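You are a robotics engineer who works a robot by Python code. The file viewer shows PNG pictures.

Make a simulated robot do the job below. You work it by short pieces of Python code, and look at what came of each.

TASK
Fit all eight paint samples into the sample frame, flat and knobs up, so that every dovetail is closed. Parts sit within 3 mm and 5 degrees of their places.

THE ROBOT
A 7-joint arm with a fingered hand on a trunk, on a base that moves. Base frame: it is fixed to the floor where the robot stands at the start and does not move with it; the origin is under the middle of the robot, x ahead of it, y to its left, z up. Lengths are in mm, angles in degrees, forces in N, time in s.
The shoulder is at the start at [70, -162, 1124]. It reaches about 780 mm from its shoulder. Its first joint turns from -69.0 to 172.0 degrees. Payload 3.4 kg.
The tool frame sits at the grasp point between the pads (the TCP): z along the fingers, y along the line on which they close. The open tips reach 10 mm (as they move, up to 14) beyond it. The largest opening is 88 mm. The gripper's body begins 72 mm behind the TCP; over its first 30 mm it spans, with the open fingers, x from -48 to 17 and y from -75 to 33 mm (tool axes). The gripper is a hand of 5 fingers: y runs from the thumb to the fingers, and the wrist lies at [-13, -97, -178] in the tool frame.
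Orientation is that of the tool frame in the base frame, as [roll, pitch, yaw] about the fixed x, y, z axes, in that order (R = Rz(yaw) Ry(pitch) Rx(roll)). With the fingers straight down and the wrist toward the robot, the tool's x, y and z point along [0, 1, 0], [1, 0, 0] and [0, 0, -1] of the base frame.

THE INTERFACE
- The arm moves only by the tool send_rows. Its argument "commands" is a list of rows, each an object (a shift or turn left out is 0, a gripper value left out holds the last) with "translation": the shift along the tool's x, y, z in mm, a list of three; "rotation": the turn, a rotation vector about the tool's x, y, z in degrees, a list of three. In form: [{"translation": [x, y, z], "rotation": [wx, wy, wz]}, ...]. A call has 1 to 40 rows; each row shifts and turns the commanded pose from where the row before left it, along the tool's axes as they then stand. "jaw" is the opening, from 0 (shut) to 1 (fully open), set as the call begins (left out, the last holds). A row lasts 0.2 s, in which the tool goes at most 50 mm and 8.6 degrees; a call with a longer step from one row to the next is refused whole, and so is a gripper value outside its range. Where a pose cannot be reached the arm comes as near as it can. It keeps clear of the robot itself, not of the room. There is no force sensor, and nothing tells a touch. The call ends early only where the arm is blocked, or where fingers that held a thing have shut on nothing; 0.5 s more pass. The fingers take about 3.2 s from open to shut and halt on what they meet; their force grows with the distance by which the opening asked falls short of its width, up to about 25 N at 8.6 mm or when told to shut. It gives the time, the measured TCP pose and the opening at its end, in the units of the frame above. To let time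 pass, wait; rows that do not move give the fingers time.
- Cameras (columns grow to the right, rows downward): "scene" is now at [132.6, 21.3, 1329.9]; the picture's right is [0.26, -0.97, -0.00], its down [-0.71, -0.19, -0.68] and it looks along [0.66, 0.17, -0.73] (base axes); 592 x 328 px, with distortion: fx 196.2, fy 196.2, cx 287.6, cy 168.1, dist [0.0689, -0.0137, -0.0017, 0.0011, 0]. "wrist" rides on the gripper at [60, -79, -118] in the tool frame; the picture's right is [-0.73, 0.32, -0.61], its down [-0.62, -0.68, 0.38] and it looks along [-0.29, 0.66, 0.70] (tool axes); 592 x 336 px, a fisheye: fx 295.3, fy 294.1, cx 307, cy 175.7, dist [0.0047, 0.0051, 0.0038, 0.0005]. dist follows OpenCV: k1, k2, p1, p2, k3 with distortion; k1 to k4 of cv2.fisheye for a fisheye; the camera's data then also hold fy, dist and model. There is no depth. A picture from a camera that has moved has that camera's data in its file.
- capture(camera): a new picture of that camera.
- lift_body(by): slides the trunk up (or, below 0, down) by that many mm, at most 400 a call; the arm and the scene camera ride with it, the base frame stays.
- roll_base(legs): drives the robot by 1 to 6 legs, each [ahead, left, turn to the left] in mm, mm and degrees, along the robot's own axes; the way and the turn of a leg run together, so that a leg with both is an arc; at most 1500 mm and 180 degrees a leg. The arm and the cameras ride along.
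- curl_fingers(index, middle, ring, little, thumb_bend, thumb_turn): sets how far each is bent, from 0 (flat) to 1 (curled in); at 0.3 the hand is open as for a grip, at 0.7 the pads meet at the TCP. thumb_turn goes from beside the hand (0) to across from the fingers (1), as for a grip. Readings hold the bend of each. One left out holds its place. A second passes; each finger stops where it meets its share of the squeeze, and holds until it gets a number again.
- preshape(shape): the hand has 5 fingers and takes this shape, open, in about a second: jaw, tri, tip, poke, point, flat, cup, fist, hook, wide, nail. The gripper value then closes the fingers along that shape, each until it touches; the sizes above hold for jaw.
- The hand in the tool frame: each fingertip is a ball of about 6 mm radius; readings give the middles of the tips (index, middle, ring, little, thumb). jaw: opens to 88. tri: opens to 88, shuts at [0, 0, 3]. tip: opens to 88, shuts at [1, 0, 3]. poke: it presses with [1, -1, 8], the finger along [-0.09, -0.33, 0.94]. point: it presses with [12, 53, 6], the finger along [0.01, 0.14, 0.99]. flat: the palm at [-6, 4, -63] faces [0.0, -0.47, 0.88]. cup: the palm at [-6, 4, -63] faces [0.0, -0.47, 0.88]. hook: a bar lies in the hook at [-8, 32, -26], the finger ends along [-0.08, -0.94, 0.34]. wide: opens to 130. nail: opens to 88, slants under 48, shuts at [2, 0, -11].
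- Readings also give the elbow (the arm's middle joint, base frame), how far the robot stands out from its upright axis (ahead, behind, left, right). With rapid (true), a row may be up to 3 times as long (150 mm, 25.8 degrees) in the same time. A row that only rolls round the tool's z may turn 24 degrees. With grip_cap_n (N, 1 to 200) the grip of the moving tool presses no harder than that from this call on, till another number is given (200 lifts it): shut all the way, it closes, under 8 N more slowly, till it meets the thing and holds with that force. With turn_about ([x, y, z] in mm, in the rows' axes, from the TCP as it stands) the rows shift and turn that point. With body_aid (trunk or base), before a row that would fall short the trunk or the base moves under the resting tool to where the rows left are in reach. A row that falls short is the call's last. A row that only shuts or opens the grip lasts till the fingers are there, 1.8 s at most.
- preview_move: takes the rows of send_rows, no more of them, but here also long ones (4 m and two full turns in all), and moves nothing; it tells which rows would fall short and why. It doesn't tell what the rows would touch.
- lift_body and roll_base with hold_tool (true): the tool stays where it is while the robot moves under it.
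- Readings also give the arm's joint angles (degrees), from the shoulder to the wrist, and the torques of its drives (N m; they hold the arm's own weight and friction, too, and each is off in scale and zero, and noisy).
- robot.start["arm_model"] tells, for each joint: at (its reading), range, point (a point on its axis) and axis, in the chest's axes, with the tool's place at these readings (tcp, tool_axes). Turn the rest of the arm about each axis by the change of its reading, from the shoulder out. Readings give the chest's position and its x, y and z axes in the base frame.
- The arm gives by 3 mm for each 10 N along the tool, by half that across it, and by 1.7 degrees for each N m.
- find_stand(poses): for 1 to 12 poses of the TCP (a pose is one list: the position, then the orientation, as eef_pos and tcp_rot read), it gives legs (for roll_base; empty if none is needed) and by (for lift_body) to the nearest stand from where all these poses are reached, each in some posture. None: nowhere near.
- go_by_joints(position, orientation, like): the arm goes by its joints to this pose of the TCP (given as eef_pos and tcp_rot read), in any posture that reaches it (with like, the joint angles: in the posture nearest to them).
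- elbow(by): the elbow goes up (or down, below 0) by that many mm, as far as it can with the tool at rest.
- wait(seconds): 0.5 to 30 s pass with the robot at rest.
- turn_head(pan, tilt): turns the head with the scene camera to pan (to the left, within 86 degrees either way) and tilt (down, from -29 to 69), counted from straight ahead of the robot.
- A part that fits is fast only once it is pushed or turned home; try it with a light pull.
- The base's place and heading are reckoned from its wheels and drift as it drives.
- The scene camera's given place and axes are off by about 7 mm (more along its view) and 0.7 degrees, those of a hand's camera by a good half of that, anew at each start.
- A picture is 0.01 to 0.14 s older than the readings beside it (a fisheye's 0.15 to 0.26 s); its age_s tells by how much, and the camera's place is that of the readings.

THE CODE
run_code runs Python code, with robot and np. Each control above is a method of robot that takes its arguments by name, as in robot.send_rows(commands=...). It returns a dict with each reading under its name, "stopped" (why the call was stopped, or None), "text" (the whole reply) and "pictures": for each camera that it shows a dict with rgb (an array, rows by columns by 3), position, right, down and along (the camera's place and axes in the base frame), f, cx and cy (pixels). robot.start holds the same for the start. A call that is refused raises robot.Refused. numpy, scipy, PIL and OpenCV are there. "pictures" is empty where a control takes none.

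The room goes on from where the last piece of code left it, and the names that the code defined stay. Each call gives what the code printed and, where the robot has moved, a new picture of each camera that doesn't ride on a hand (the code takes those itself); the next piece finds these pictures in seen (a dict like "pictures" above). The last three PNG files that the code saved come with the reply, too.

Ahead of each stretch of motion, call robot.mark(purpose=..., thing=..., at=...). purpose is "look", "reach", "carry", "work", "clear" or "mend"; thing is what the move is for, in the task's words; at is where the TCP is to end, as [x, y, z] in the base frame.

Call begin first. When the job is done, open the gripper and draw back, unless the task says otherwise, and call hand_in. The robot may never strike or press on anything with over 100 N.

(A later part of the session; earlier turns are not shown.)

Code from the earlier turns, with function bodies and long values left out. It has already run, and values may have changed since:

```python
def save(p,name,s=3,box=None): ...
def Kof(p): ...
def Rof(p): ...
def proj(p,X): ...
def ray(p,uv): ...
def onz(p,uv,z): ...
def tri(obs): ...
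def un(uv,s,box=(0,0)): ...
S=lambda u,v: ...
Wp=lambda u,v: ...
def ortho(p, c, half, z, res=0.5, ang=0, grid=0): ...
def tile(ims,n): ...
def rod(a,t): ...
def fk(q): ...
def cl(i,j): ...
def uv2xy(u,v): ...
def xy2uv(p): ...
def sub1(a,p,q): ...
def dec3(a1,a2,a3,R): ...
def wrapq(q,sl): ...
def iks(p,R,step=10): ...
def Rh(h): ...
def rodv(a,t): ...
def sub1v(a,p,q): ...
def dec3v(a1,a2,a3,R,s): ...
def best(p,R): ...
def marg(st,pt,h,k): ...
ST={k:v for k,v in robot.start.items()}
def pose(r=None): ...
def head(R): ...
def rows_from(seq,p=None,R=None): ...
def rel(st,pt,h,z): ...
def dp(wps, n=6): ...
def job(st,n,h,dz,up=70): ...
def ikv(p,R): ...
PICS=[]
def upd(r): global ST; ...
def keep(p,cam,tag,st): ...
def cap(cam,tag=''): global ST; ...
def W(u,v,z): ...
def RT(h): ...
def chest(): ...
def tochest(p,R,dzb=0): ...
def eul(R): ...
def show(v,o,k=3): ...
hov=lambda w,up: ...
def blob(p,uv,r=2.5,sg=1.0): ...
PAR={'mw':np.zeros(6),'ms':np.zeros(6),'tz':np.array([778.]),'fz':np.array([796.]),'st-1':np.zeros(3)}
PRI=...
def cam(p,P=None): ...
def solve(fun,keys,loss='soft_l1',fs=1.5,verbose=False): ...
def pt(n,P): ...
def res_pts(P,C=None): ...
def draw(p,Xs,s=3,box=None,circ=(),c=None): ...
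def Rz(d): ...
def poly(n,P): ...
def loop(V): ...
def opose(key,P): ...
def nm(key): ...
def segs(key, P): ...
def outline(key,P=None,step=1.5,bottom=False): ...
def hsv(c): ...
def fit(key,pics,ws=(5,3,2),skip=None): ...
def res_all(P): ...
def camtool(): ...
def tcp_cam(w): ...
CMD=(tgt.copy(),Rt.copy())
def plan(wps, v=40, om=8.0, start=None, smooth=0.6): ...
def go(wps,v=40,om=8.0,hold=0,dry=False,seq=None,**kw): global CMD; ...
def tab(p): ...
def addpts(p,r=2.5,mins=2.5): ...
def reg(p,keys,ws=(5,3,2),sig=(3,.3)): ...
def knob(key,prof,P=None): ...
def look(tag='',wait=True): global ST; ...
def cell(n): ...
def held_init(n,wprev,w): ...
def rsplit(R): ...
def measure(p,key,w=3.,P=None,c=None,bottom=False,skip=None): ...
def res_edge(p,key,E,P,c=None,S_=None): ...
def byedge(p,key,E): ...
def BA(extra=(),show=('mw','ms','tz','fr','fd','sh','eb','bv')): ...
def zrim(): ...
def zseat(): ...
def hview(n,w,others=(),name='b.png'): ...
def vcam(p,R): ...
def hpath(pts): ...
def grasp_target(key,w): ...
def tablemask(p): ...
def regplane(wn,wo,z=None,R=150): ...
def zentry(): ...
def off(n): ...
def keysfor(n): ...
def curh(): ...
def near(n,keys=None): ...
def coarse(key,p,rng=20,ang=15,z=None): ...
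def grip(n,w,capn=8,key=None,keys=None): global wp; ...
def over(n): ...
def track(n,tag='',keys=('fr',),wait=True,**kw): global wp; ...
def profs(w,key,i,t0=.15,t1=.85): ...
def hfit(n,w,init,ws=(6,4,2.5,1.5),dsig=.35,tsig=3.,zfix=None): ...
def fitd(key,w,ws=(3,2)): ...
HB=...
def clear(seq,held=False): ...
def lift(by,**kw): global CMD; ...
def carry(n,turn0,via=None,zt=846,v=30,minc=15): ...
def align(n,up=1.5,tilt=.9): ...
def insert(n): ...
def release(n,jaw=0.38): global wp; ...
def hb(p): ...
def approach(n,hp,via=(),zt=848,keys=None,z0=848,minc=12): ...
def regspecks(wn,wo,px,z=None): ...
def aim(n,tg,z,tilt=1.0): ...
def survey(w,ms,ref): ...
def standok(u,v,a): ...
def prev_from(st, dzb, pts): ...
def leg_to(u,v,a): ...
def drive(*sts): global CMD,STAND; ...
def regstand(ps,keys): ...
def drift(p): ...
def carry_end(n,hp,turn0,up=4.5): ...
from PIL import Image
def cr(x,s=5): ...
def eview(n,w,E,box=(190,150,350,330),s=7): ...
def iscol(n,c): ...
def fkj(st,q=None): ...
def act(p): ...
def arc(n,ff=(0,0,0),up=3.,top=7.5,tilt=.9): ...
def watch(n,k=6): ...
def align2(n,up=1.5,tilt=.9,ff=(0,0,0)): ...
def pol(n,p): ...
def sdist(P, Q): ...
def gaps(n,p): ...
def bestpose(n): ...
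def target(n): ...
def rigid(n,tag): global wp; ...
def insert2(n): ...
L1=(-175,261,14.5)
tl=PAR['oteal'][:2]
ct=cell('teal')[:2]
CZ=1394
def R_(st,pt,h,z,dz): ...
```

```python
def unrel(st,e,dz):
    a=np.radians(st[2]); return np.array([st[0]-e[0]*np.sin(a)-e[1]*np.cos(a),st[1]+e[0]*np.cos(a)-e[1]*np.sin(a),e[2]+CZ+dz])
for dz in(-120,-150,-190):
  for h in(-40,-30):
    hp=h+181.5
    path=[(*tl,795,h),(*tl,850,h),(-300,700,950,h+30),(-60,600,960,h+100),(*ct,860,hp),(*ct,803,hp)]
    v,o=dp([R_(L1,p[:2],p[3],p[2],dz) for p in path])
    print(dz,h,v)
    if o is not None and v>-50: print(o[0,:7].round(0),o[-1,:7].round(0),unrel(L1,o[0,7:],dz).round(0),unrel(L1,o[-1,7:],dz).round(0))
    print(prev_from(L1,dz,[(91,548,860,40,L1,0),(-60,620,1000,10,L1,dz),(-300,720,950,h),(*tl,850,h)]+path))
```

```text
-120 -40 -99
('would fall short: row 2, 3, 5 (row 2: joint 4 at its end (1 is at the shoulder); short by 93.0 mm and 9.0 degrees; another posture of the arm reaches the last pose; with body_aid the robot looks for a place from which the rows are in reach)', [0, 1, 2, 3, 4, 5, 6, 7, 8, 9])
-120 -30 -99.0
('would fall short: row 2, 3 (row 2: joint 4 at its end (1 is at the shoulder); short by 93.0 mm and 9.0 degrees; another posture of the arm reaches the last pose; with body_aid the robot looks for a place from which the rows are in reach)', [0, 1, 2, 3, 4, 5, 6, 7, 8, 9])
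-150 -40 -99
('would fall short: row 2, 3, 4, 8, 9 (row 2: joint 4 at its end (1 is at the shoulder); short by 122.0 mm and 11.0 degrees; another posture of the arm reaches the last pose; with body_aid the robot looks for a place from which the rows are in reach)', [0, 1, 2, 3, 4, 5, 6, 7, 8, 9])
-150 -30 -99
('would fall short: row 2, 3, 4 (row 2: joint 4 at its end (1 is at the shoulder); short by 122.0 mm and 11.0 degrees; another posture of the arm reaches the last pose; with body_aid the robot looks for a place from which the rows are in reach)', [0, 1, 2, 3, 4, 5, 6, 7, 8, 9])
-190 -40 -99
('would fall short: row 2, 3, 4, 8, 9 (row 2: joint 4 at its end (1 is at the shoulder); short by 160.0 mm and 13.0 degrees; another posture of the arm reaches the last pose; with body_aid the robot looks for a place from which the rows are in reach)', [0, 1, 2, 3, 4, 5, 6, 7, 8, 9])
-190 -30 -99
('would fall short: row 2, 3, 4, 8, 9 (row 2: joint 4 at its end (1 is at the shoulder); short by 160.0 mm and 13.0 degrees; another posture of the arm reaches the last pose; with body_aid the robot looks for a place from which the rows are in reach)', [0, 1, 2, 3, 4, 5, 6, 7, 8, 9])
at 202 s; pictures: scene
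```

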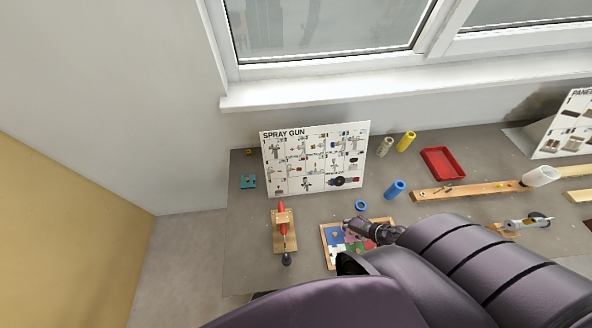

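```python
def show(st,pt,h,z,dz):
    r=ikv(R_(st,pt,h,z,dz)[0],Rh(R_(st,pt,h,z,dz)[1]))
    if r is None: print('none'); return
    m,q,el=r; m=np.minimum(m,(np.linalg.norm(el-[50,0,200],axis=1)-170)/3); I=np.where(m>3)[0]
    for i in I[::max(1,len(I)//8)]: print('  ',i,int(m[i]),q[i].round(0),unrel(st,el[i],dz).round(0))
print('pick'); show(L1,tl,-30,795,-150)
for dz in(-60,-100,-150): print('place',dz); show(L1,ct,151,803,dz)
print('place from (150,170,20)'); show((150,170,20),ct,151,803,0)
print([ (p['tag'],p['st']['joint angles'],p['st']['robot x, y, heading'],p['st']['chest position'][2]) for p in PICS[49:54:3]])
```

```text
pick
   0 17 [  70.   -6. -127.   42.   61.  -64.  118.] [-150.  635. 1134.]
   3 12 [  66.   -3. -113.   42.   48.  -68.  114.] [-137.  631. 1115.]
   6 8 [ 61.  -2. -99.  42.  36. -72. 110.] [-128.  623. 1095.]
   9 5 [ 56.  -2. -85.  42.  24. -75. 104.] [-124.  612. 1075.]
   12 4 [ 52.  -3. -71.  42.  11. -77.  99.] [-126.  598. 1057.]
   15 3 [ 47.  -5. -57.  42.  -1. -77.  93.] [-132.  582. 1041.]
   18 4 [ 43.  -8. -44.  42. -14. -77.  87.] [-143.  565. 1030.]
   21 6 [ 40. -12. -30.  42. -26. -75.  81.] [-157.  548. 1023.]
   24 6 [ 38. -17. -16.  42. -39. -72.  76.] [-175.  533. 1021.]
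   70 11 [  73.   -8. -136.   42.   69.  -60.  120.] [-160.  634. 1145.]
place -60
   0 5 [   8.   63.  -52.   54.  104.  -76. -165.] [ 219.  465. 1188.]
   43 3 [  51.   25.  134.   54. -101.  -77.  137.] [  49.  604. 1152.]
   44 6 [  52.   27.  137.   54. -106.  -75.  138.] [  55.  607. 1160.]
   45 5 [  54.   28.  141.   54. -110.  -72.  138.] [  61.  610. 1167.]
   69 4 [  21.   66.  -78.   54.  118.  -69. -168.] [ 218.  489. 1206.]
   70 5 [  16.   65.  -69.   54.  113.  -71. -167.] [ 219.  481. 1201.]
   71 6 [  12.   65.  -60.   54.  108.  -73. -166.] [ 219.  473. 1195.]
place -100
   0 6 [   5.   72.  -51.   67.  107.  -75. -160.] [ 240.  458. 1188.]
   1 3 [  -1.   70.  -42.   67.  103.  -78. -159.] [ 239.  449. 1180.]
   44 3 [  58.   23.  130.   67. -103.  -78.  130.] [  33.  626. 1138.]
   45 6 [  60.   25.  134.   67. -107.  -75.  131.] [  40.  630. 1148.]
   46 8 [  62.   27.  137.   67. -111.  -72.  132.] [  48.  633. 1157.]
   47 6 [  64.   29.  141.   67. -116.  -69.  133.] [  56.  635. 1167.]
   67 4 [  47.   74. -114.   67.  130.  -62. -168.] [ 229.  510. 1222.]
   68 6 [  39.   74. -101.   67.  125.  -64. -166.] [ 233.  499. 1217.]
   69 8 [  29.   74.  -88.   67.  120.  -67. -164.] [ 236.  489. 1210.]
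   70 9 [  20.   74.  -75.   67.  116.  -69. -162.] [ 238.  478. 1204.]
   71 8 [  12.   73.  -62.   67.  111.  -72. -161.] [ 240.  468. 1196.]
place -150
   0 4 [  -8.   80.  -37.   78.  109.  -76. -155.] [ 256.  447. 1180.]
   45 4 [  67.   23.  128.   78. -108.  -77.  124.] [  26.  649. 1128.]
   46 7 [  70.   25.  131.   78. -112.  -74.  125.] [  34.  651. 1140.]
   47 10 [  72.   27.  134.   78. -116.  -70.  127.] [  43.  653. 1152.]
   48 9 [  75.   29.  137.   78. -120.  -67.  129.] [  52.  654. 1163.]
   49 6 [  77.   31.  140.   78. -125.  -65.  131.] [  62.  653. 1174.]
   50 3 [  79.   33.  143.   78. -130.  -62.  133.] [  72.  652. 1184.]
   68 10 [  68.   82. -129.   78.  126.  -64. -162.] [ 246.  492. 1215.]
   69 12 [  49.   83. -105.   78.  121.  -67. -160.] [ 250.  480. 1207.]
   70 10 [  25.   83.  -78.   78.  117.  -70. -158.] [ 253.  469. 1199.]
   71 7 [   5.   82.  -54.   78.  113.  -73. -157.] [ 255.  457. 1190.]
place from (150,170,20)
   0 27 [  49.   32. -117.   50.  137.  -52. -140.] [ 352.  530. 1213.]
   2 25 [  45.   33. -105.   50.  126.  -56. -136.] [ 362.  519. 1203.]
   4 21 [  40.   34.  -94.   50.  115.  -59. -133.] [ 370.  506. 1192.]
   6 17 [  36.   34.  -82.   50.  106.  -64. -132.] [ 374.  492. 1180.]
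   8 12 [  31.   33.  -70.   50.   96.  -68. -131.] [ 375.  477. 1168.]
   10 8 [  27.   31.  -59.   50.   87.  -73. -131.] [ 373.  463. 1156.]
   12 3 [  23.   29.  -48.   50.   79.  -77. -131.] [ 368.  449. 1145.]
   70 15 [  53.   30. -128.   50.  149.  -49. -145.] [ 339.  540. 1223.]
[('grey gripped', [87.9, 35.0, -118.3, 74.5, 55.6, -66.3, 107.3], [174.6, 23.4, 17.9], 1123.8), ('grey entering', [85.7, 52.0, -111.9, 105.5, 122.5, -56.3, -89.1], [174.6, 23.4, 17.9], 1125.3)]
at 202 s; pictures: none, as the robot has not moved
```

```python
import time as _t
def dense(path):
    out=[]
    for a,b in zip(path,path[1:]):
        a=np.array(a,float);b=np.array(b,float); k=max(1,int(np.linalg.norm(b[:3]-a[:3])/35))
        for t in np.arange(1,k+1)/k: x=a+(b-a)*t; out.append((W(*x[:3]),RT(x[3])))
    return out
for dz in(-150,):
  for v_,z_ in((720,925),(660,935)):
    print('v',v_,'z',z_)
    for u_ in(-300,-230,-160,-90,0,100,200):
        row=[]
        for h in(-30,-10,10,30,50,70,90,110,130,150):
            p,hh=R_(L1,(u_,v_),h,z_,dz); r=ikv(p,Rh(hh))
            row.append(-99 if r is None else int(np.minimum(r[0],(np.linalg.norm(r[2]-[50,0,200],axis=1)-170)/3).max()))
        print(u_,row)
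  for v_,z_ in((660,860),(600,860)):
    print('v',v_,'z',z_)
    for u_ in(-40,40,120,200):
        row=[]
        for h in(-30,-10,10,30,50,70,90,110,130,150):
            p,hh=R_(L1,(u_,v_),h,z_,dz); r=ikv(p,Rh(hh))
            row.append(-99 if r is None else int(np.minimum(r[0],(np.linalg.norm(r[2]-[50,0,200],axis=1)-170)/3).max()))
        print(u_,row)
```

```text
v 720 z 925
-300 [9, 10, 15, 22, 33, 39, 42, 37, 27, 14]
-230 [7, 8, 13, 21, 26, 33, 41, 35, 28, 16]
-160 [5, 6, 13, 18, 22, 29, 38, 35, 25, 15]
-90 [1, 5, 13, 16, 22, 30, 38, 31, 21, 13]
0 [3, 13, 15, 20, 27, 35, 34, 24, 14, 7]
100 [13, 19, 24, 30, 31, 37, 22, 13, 5, 1]
200 [22, 23, 26, 26, 24, 22, 11, 0, -5, -5]
v 660 z 935
-300 [9, 9, 10, 15, 21, 25, 32, 39, 33, 25]
-230 [3, 5, 6, 11, 13, 18, 25, 34, 31, 23]
-160 [1, 1, 4, 5, 9, 15, 22, 30, 29, 20]
-90 [-2, -1, 0, 3, 8, 15, 23, 30, 24, 18]
0 [-2, 0, 2, 7, 14, 21, 29, 25, 17, 11]
100 [5, 7, 12, 19, 19, 19, 17, 13, 7, 9]
200 [17, 18, 19, 17, 15, 12, 6, 0, 3, 6]
v 660 z 860
-40 [1, 3, 11, 15, 21, 27, 34, 37, 26, 19]
40 [2, 13, 16, 21, 28, 35, 40, 28, 21, 14]
120 [16, 20, 24, 28, 27, 28, 30, 21, 13, 8]
200 [20, 25, 26, 25, 23, 24, 19, 11, 6, 4]
v 600 z 860
-40 [1, 2, 3, 6, 11, 16, 22, 28, 31, 23]
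40 [3, 4, 7, 12, 18, 24, 30, 35, 25, 16]
120 [9, 12, 17, 20, 18, 18, 16, 27, 17, 12]
200 [18, 22, 21, 20, 17, 13, 11, 12, 8, 10]
at 202 s; pictures: none, as the robot has not moved
```

```python
for dz,h in((-150,-30),(-150,-36),(-170,-36),(-190,-30),(-190,-40)):
    hp=h+181.5
    path=[(*tl,795,h),(*tl,835,h),(-290,760,920,h+35),(-160,690,928,h+95),(-30,640,900,h+135),(120,585,858,h+165),(*ct,856,hp),(*ct,803,hp)]
    v,o=dp([R_(L1,p[:2],p[3],p[2],dz) for p in path])
    print(dz,h,v,clear(dense(path),True))
    if o is not None and v>-50: print(o[0,:7].round(0),o[-1,:7].round(0),unrel(L1,o[0,7:],dz).round(0),unrel(L1,o[-1,7:],dz).round(0))
    appr=[(91,546,860,40,L1,0),(-60,640,824-dz,25,L1,0),(-290,750,824-dz,-10,L1,0),(*tl,824-dz,h,L1,0)]
    print(clear(dense([a[:4] for a in appr])),prev_from(L1,dz,appr+path+[(*ct,815,hp+6)]))
```

```text
-150 -30 -8.637182531643234 {'sleeve': 66, 'block': 8, 'rhandle': 25, 'poster': 31}
[  70.   -6. -127.   42.   61.  -64.  118.] [ -24.   69.   -6.   78.   93.  -90. -153.] [-150.  635. 1134.] [ 250.  410. 1135.]
{'poster': 54} ('every row is in reach', [0, 1, 2, 3, 4, 5, 6, 7, 8, 9, 10, 11, 12])
-150 -36 -8.665033570334074 {'sleeve': 64, 'block': 8, 'rhandle': 25, 'poster': 32}
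[  69.   -9. -125.   35.   63.  -66.  118.] [ -25.   68.   -2.   77.   95.  -90. -150.] [-162.  625. 1125.] [ 249.  404. 1131.]
{'poster': 53} ('every row is in reach', [0, 1, 2, 3, 4, 5, 6, 7, 8, 9, 10, 11, 12])
-170 -36 -13.894675924607007 {'sleeve': 64, 'block': 8, 'rhandle': 25, 'poster': 32}
[  74.   -7. -131.   43.   69.  -67.  122.] [ -31.   69.    5.   81.   96.  -92. -148.] [-158.  638. 1133.] [ 254.  397. 1121.]
{'poster': 56} ('every row is in reach', [0, 1, 2, 3, 4, 5, 6, 7, 8, 9, 10, 11, 12])
-190 -30 -17.280764858643824 {'sleeve': 66, 'block': 8, 'rhandle': 25, 'poster': 31}
[  80.   -4. -132.   54.   67.  -65.  123.] [ -36.   71.   10.   86.   95.  -94. -150.] [-143.  652. 1141.] [ 258.  396. 1115.]
{'poster': 63} ('every row is in reach', [0, 1, 2, 3, 4, 5, 6, 7, 8, 9, 10, 11, 12])
-190 -40 -13.182062674630547 {'sleeve': 64, 'block': 8, 'rhandle': 25, 'poster': 32}
[  78.   -8. -135.   45.   76.  -68.  125.] [ -37.   68.   14.   84.   97.  -94. -144.] [-164.  641. 1134.] [ 257.  386. 1107.]
{'poster': 61} ('every row is in reach', [0, 1, 2, 3, 4, 5, 6, 7, 8, 9, 10, 11, 12])
at 202 s; pictures: scene
```

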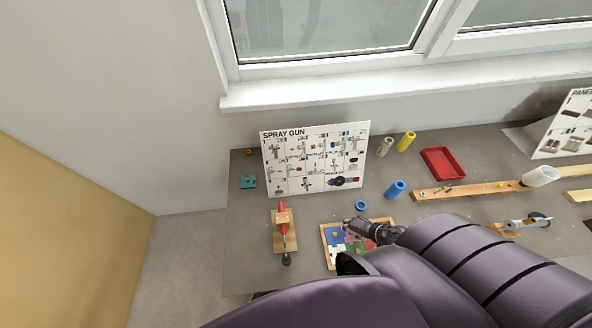

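```python
ims=[]
for i in (61,52):
    p=PICS[i]; st=p['st']; b=np.array(st['robot x, y, heading']); Z=Rz(b[2])
    X=lambda a,l:[np.r_[b[:2],0]+Z@[a,l,z] for z in range(600,1400,50)]
    print(i,p['cam'],p['tag'],st['chest position'],[ (z,proj(cam(p),[np.r_[b[:2],0]+Z@[a,0,z]])[0].round(0)) for a in(0,200) for z in(900,1000,1100)])
    ims.append(draw(p,[(np.array(X(0,0)),(255,0,0)),(np.array(X(200,0)),(0,255,0))],2))
Image.fromarray(np.vstack(ims)).save('a.png')
for st in[(-20,240,14.5),(20,230,14.5),(60,220,14.5),(60,220,25),(100,200,20),(150,170,20)]:
    dz=-150; v,o=dp([R_(st,ct,151,z,dz) for z in(856,803)]); print(st,standok(*st),int(v),o[-1,:7].round(0),unrel(st,o[-1,7:],dz).round(0))
```

```text
61 wrist  [198.4, 242.8, 1393.2] [(900, array([191.,  11.])), (1000, array([220., -36.])), (1100, array([259., -90.])), (900, array([230., 109.])), (1000, array([271.,  63.])), (1100, array([330.,   3.]))]
52 wrist grey entering [174.4, 22.3, 1125.3] [(900, array([ 290., -126.])), (1000, array([ 345., -182.])), (1100, array([ 406., -235.])), (900, array([379., -38.])), (1000, array([ 464., -105.])), (1100, array([ 550., -162.]))]
(-20, 240, 14.5) True 17 [  64.   73. -117.   99.  113.  -58. -129.] [ 378.  508. 1194.]
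(20, 230, 14.5) True 19 [  72.   66. -125.  100.  116.  -54. -124.] [ 397.  528. 1194.]
(60, 220, 14.5) True 22 [  68.   62. -118.  100.  113.  -54. -117.] [ 421.  533. 1179.]
(60, 220, 25) True 23 [  66.   74. -121.  104.  115.  -49. -120.] [ 407.  552. 1198.]
(100, 200, 20) True 25 [  67.   62. -117.   99.  115.  -52. -114.] [ 430.  545. 1178.]
(150, 170, 20) True 25 [  71.   52. -119.   93.  120.  -52. -113.] [ 436.  546. 1172.]
at 202 s; pictures: a.png
```

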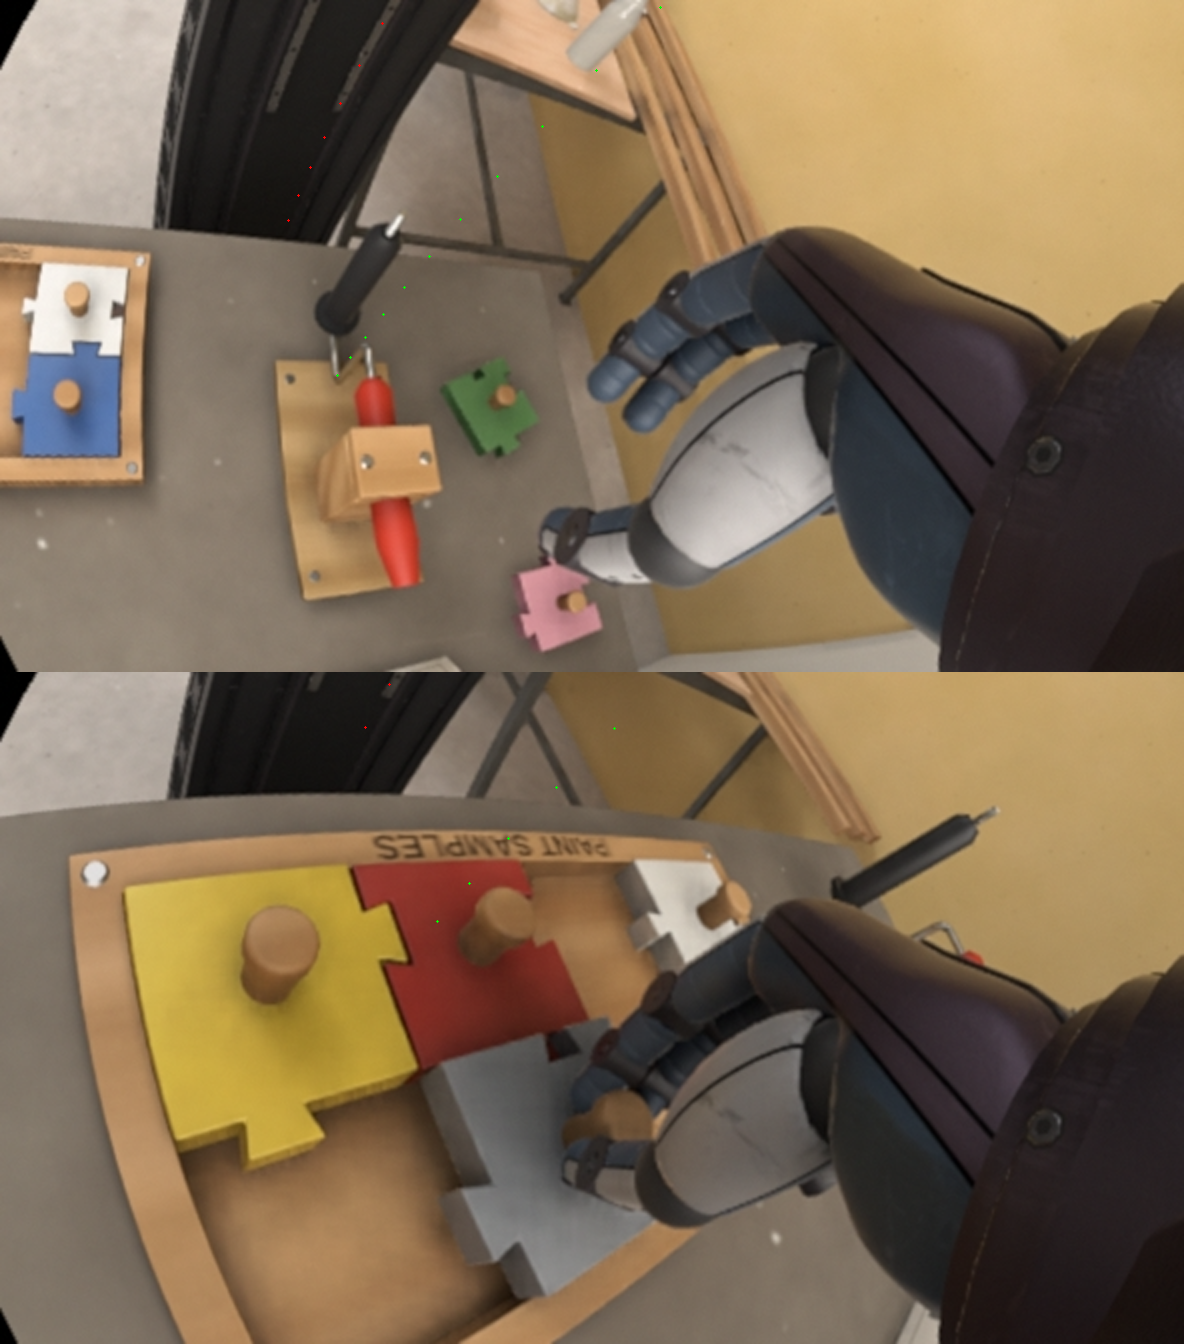

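```python
t0=tab(CMD[0]); h0=curh(); o=PAR['oteal']
seq=plan([(W(*t0[:2],830),CMD[1])],v=16)
seq+=plan(hpath([(t0[0]-5,t0[1]+3,852,h0),(-70,640,960,20),(-270,752,977,-14),(o[0],o[1]-2,977,-30)]),v=32,om=8.4,start=seq[-1])
cl_=clear(seq); r=robot.preview_move(commands=rows_from(seq+[(W(o[0],o[1],945),RT(-30))],*CMD)); print(len(seq),cl_,r['text'].split('\n')[0])
if r['text'].startswith('every') and min(cl_.values(),default=99)>25:
    robot.mark(purpose='reach',thing='teal paint sample',at=[float(x) for x in W(o[0],o[1],795)])
    go(None,seq=seq,jaw=0.42)
    w=look('over teal'); o0=o.copy(); coarse('oteal',w,25,8); fit('oteal',[w],(6,4,2)); print('moved',PAR['oteal']-o0, 'elbow',tab(np.array(ST['elbow'])))
    Image.fromarray(draw(w,[(outline('oteal',step=3),(255,0,255))],3)).save('a.png')
```

```text
22 {'block': 69, 'poster': 55} every row is in reach
t 207.7 stop None pos [701.7, 541.2, 978.0] rot [180.0, 0.0, 78.1] gap 36.6 q [70.2, 0.1, -110.5, 52.3, 47.7, -74.3, 115.6] chest [197.7, 245.4, 1393.5] base [195.5, 246.5, 32.2]
rows 22 err [1.52 1.3  1.  ] [-0.   0.   0.4]
pic 94 tcp by cam [-302.02  832.91  978.07] -cmd [-0.55  1.73  1.07] [ 0.17 -0.16  0.45] gap 36.6
coarse oteal [5.  0.5 0. ]
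oteal [-297.71  833.81  177.74] sd [0.08 0.09 0.19] n 53 mad px 0.19
moved [ 3.76  0.63 -0.22] elbow [-132.57  640.42 1281.4 ]
at 208 s; pictures: scene, a.png
```

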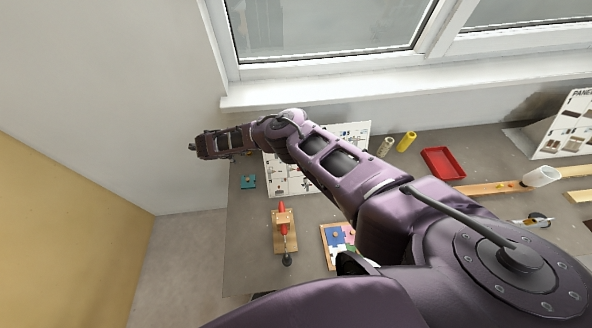

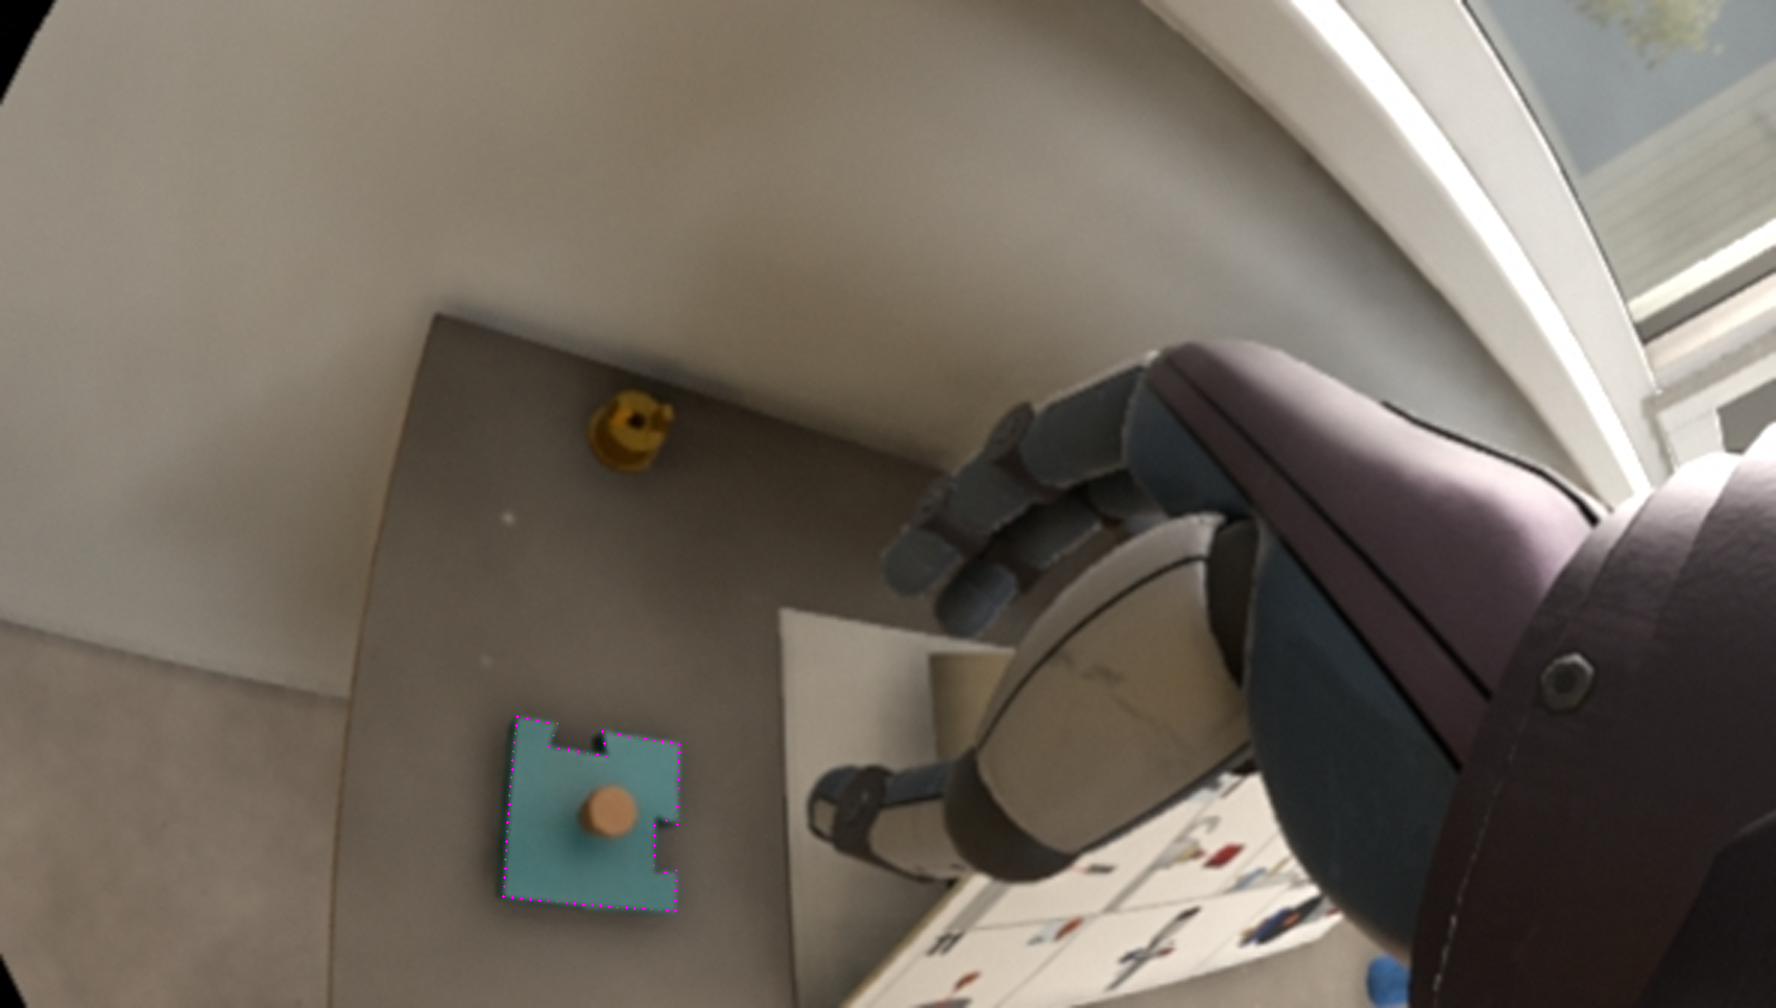

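```python
X=np.array([W(-216,742+152*t,768+252*t) for t in np.linspace(0,1,60)]); X2=np.array([W(-216,v,770) for v in range(740,950,4)])
Image.fromarray(draw(w,[(X,(255,0,0)),(X2,(0,255,0))],3)).save('b.png')
print(clear([(CMD[0]-[0,0,z],CMD[1]) for z in range(0,185,10)]))
```

```text
{'poster': 34}
at 208 s; pictures: b.png
```

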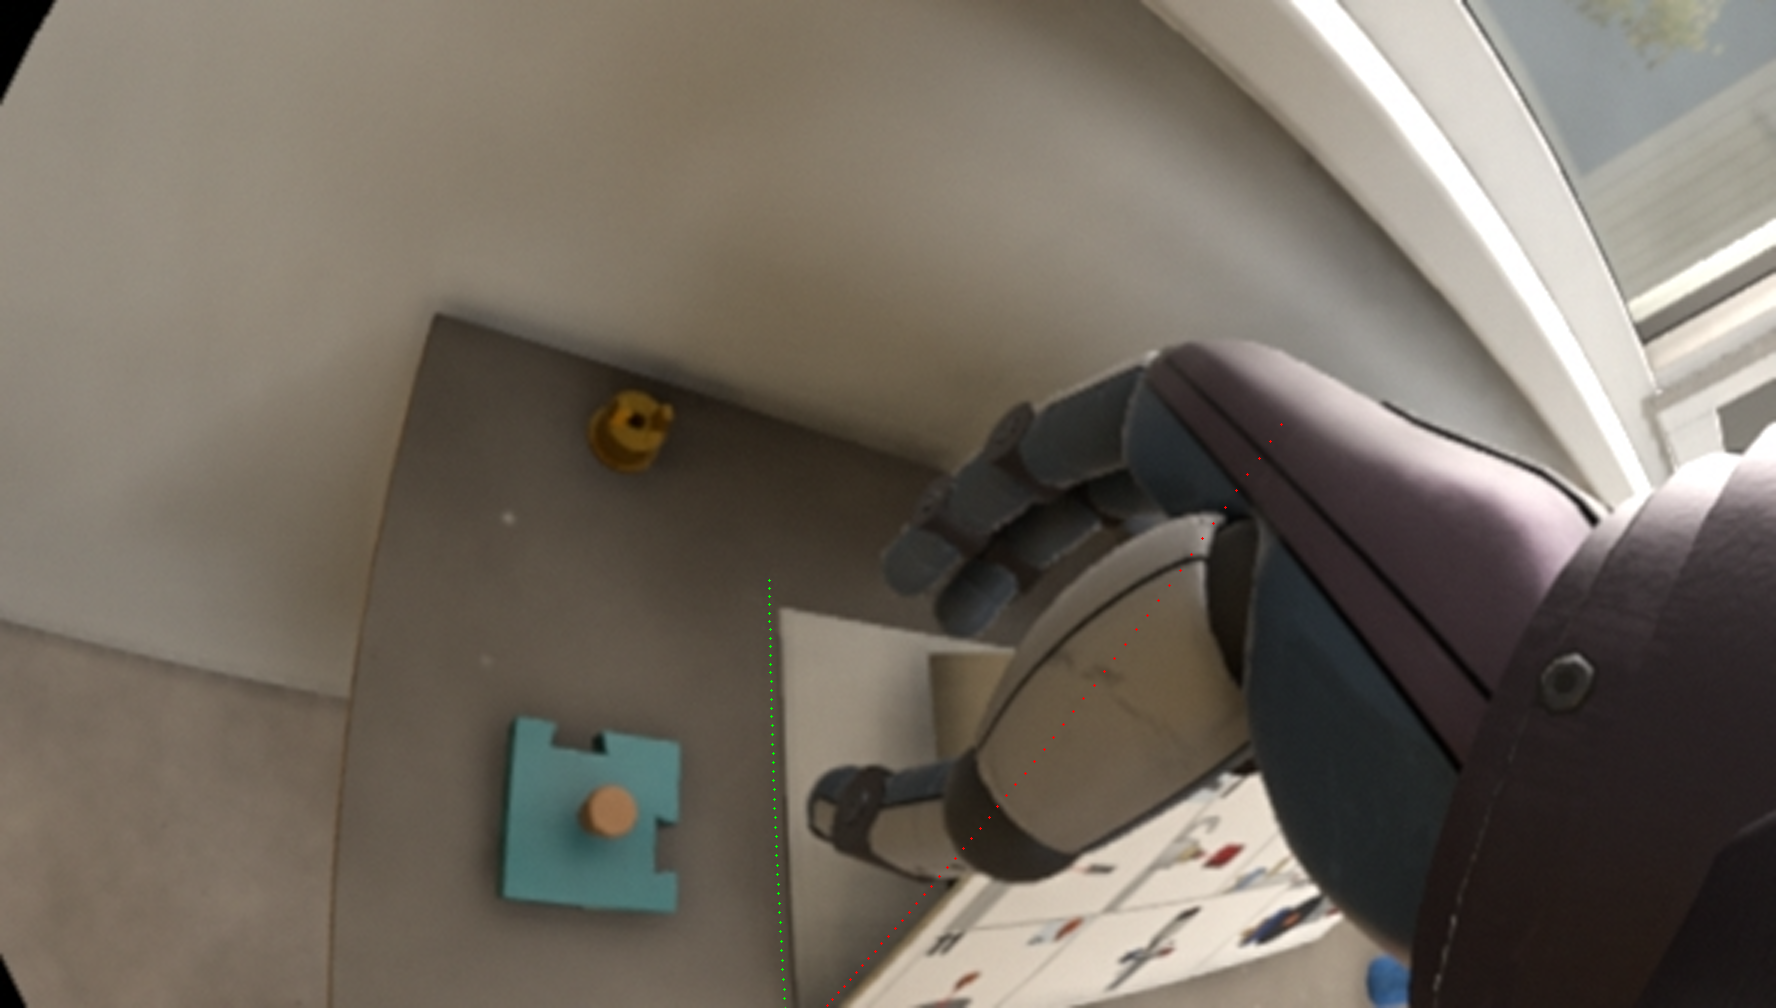

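```python
lift(-152)
w=near('teal')
t,_=opose('oteal',PAR); print(t)
E=hfit('teal',w,np.r_[t,PAR['oteal'][2],0,0],(4,2.5,1.5),dsig=30,tsig=.02)
E=hfit('teal',w,np.r_[PAR['hteal'][:4],0,0],(2.5,1.5),dsig=30,tsig=.02)
Image.fromarray(eview('teal',w,E,(170,160,340,335))).save('b.png')
```

```text
t 210.6 stop None pos [700.9, 541.5, 826.5] rot [-180.0, 0.1, 77.6] gap 36.6 q [70.6, 0.1, -110.7, 52.5, 48.3, -74.7, 116.0] chest [197.2, 244.4, 1240.5] base [195.5, 246.5, 32.2]
err [0.72 1.6  1.5 ]
pic 95 tcp by cam [-302.19  832.49  826.1 ] -cmd [-0.73  1.31  1.1 ] [-0.16 -0.13  0.  ] gap 36.6
coarse oteal [ 0. -1.  0.]
oteal [-297.75  833.05  177.83] sd [0.04 0.05 0.1 ] n 94 mad px 0.12
moved [-0.05 -0.76  0.1 ]
[-297.75  833.05  782.55]
hteal [-298.43  832.81  783.37  177.7     0.      0.01] dl [-0.15] n 127 mad 0.23 dist 194.24 -> 193.17
hteal [-298.44  832.8   783.39  177.7     0.      0.01] dl [-0.15] n 127 mad 0.23 dist 193.17 -> 193.15
at 211 s; pictures: scene, a.png, b.png
```

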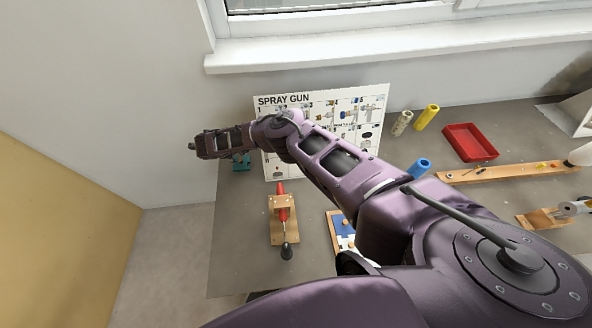

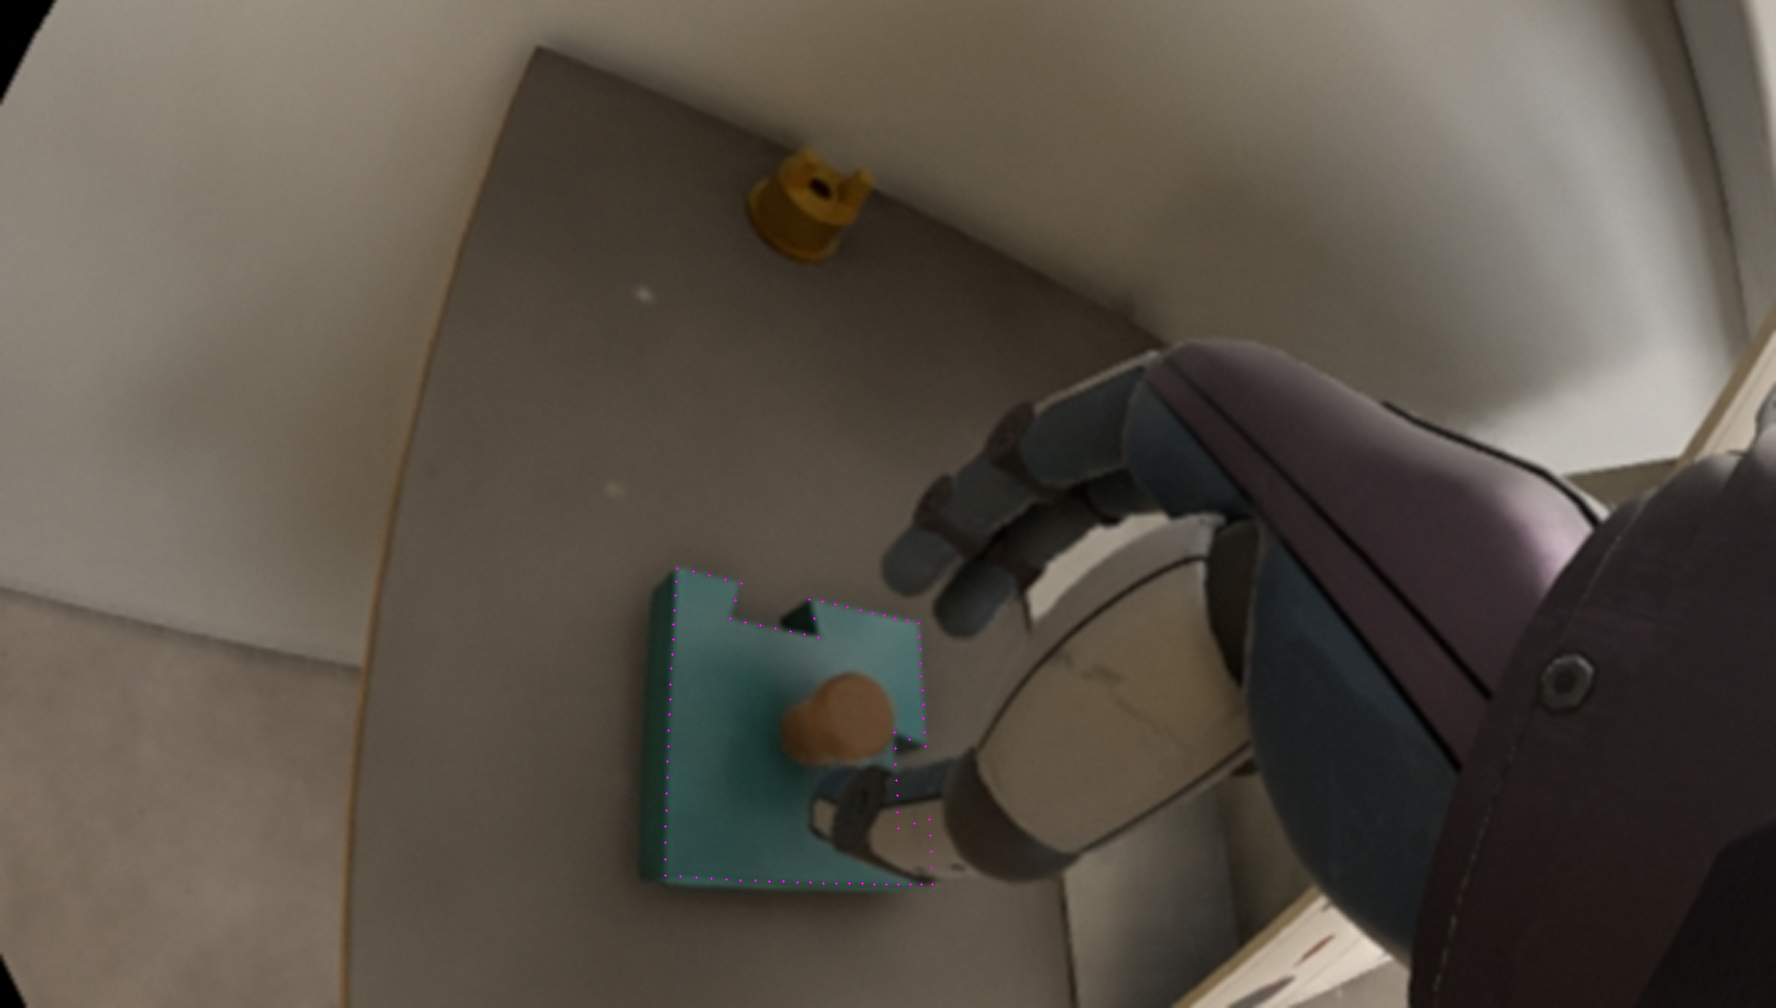

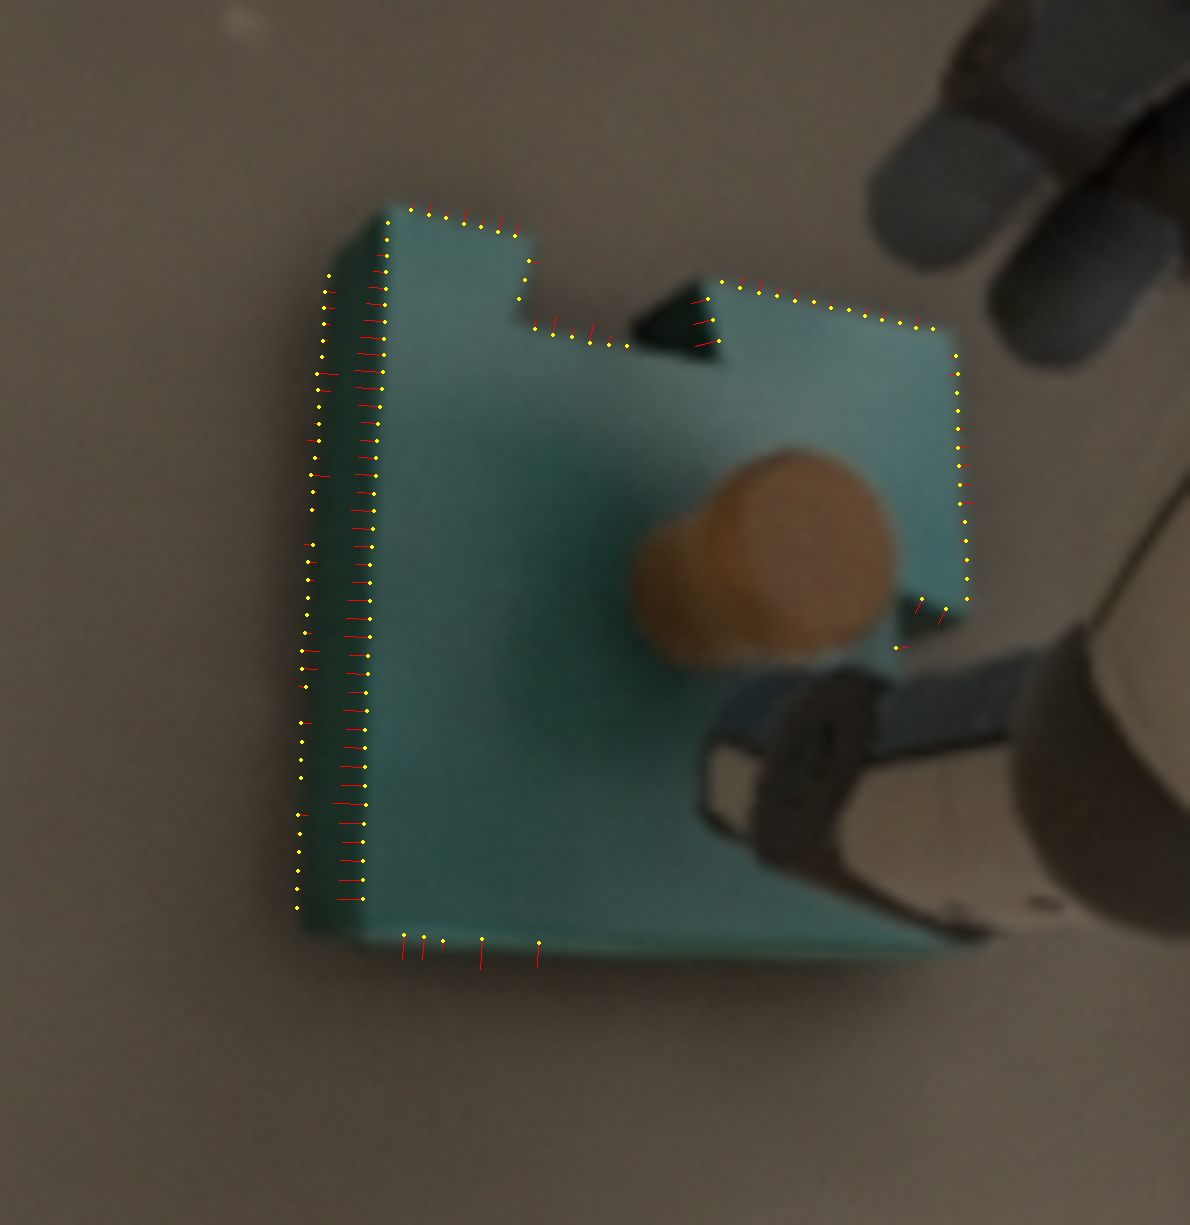

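```python
h=PAR['hteal']; PAR['oteal']=np.r_[h[:2],h[3]]; k='j%d'%w['id']
PAR[k]=np.r_[w['R0'].T@np.array([0,0,-1.1]),0,0,0]; PRI[k]=(np.zeros(6),np.r_[[2.]*3,[.06]*3])
gt=grasp_target('oteal',w); print(tab(gt),clear([(gt,CMD[1])]))
r=robot.preview_move(commands=rows_from([(gt,CMD[1])],*CMD)); print(r['text'].split('\n')[0])
if r['text'].startswith('every'):
    w2=grip('teal',w)
```

```text
[-297.67  831.56  794.36] {'poster': 34}
every row is in reach
grasp at [-297.67  831.56  794.36]
t 212.1 stop None pos [703.5, 538.2, 795.0] rot [-180.0, 0.2, 77.7] gap 36.9 q [66.2, -2.4, -110.9, 44.4, 46.6, -70.1, 114.2] chest [197.3, 244.4, 1240.6] base [195.5, 246.5, 32.2]
rows 4 err [1.81 1.8  0.64] [-0.2   0.04  0.  ]
t 214.3 stop None pos [703.6, 537.8, 795.2] rot [-180.0, 0.1, 77.6] gap 5.4 q [66.2, -2.2, -111.0, 44.6, 46.5, -70.1, 114.4] chest [197.2, 244.2, 1240.6] base [195.5, 246.5, 32.2]
pic 96 tcp by cam [-297.43  833.65  794.95] -cmd [0.25 2.09 0.59] [-0.06 -0.18 -0.14] gap 5.3
regplane 12 shift [ 0.12  0.09 -2.69] sd [0.25 0.25 0.23] res [ -0.2  -0.5   2.8  -1.2   5.5  -0.   -0.1   0.2   4.5 -11.1   5.3 -10.8   0.4 -12.   -8.7 -13.7   0.2 -12.3  -2.3  10.   -2.    7.5  -0.1   0.3]
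lay at [-298.44  832.8   782.55] 177.70491116117594
hteal [-298.    833.71  780.94  178.19    1.35    0.8 ] dl [-0.23] n 118 mad 0.14 dist 163.37 -> 165.12
hteal [-298.4   833.28  781.73  178.61    2.2     0.72] dl [-0.29] n 121 mad 0.17 dist 165.12 -> 164.16
t 214.8 [[7.1, 6.9, 2.9], [-7.0, 8.2, 3.0], [0.1, -10.5, 3.2]] [0.68, 0.68, 1.0, 1.0, 0.66, 1.0]
at 215 s; pictures: scene, b.png
```

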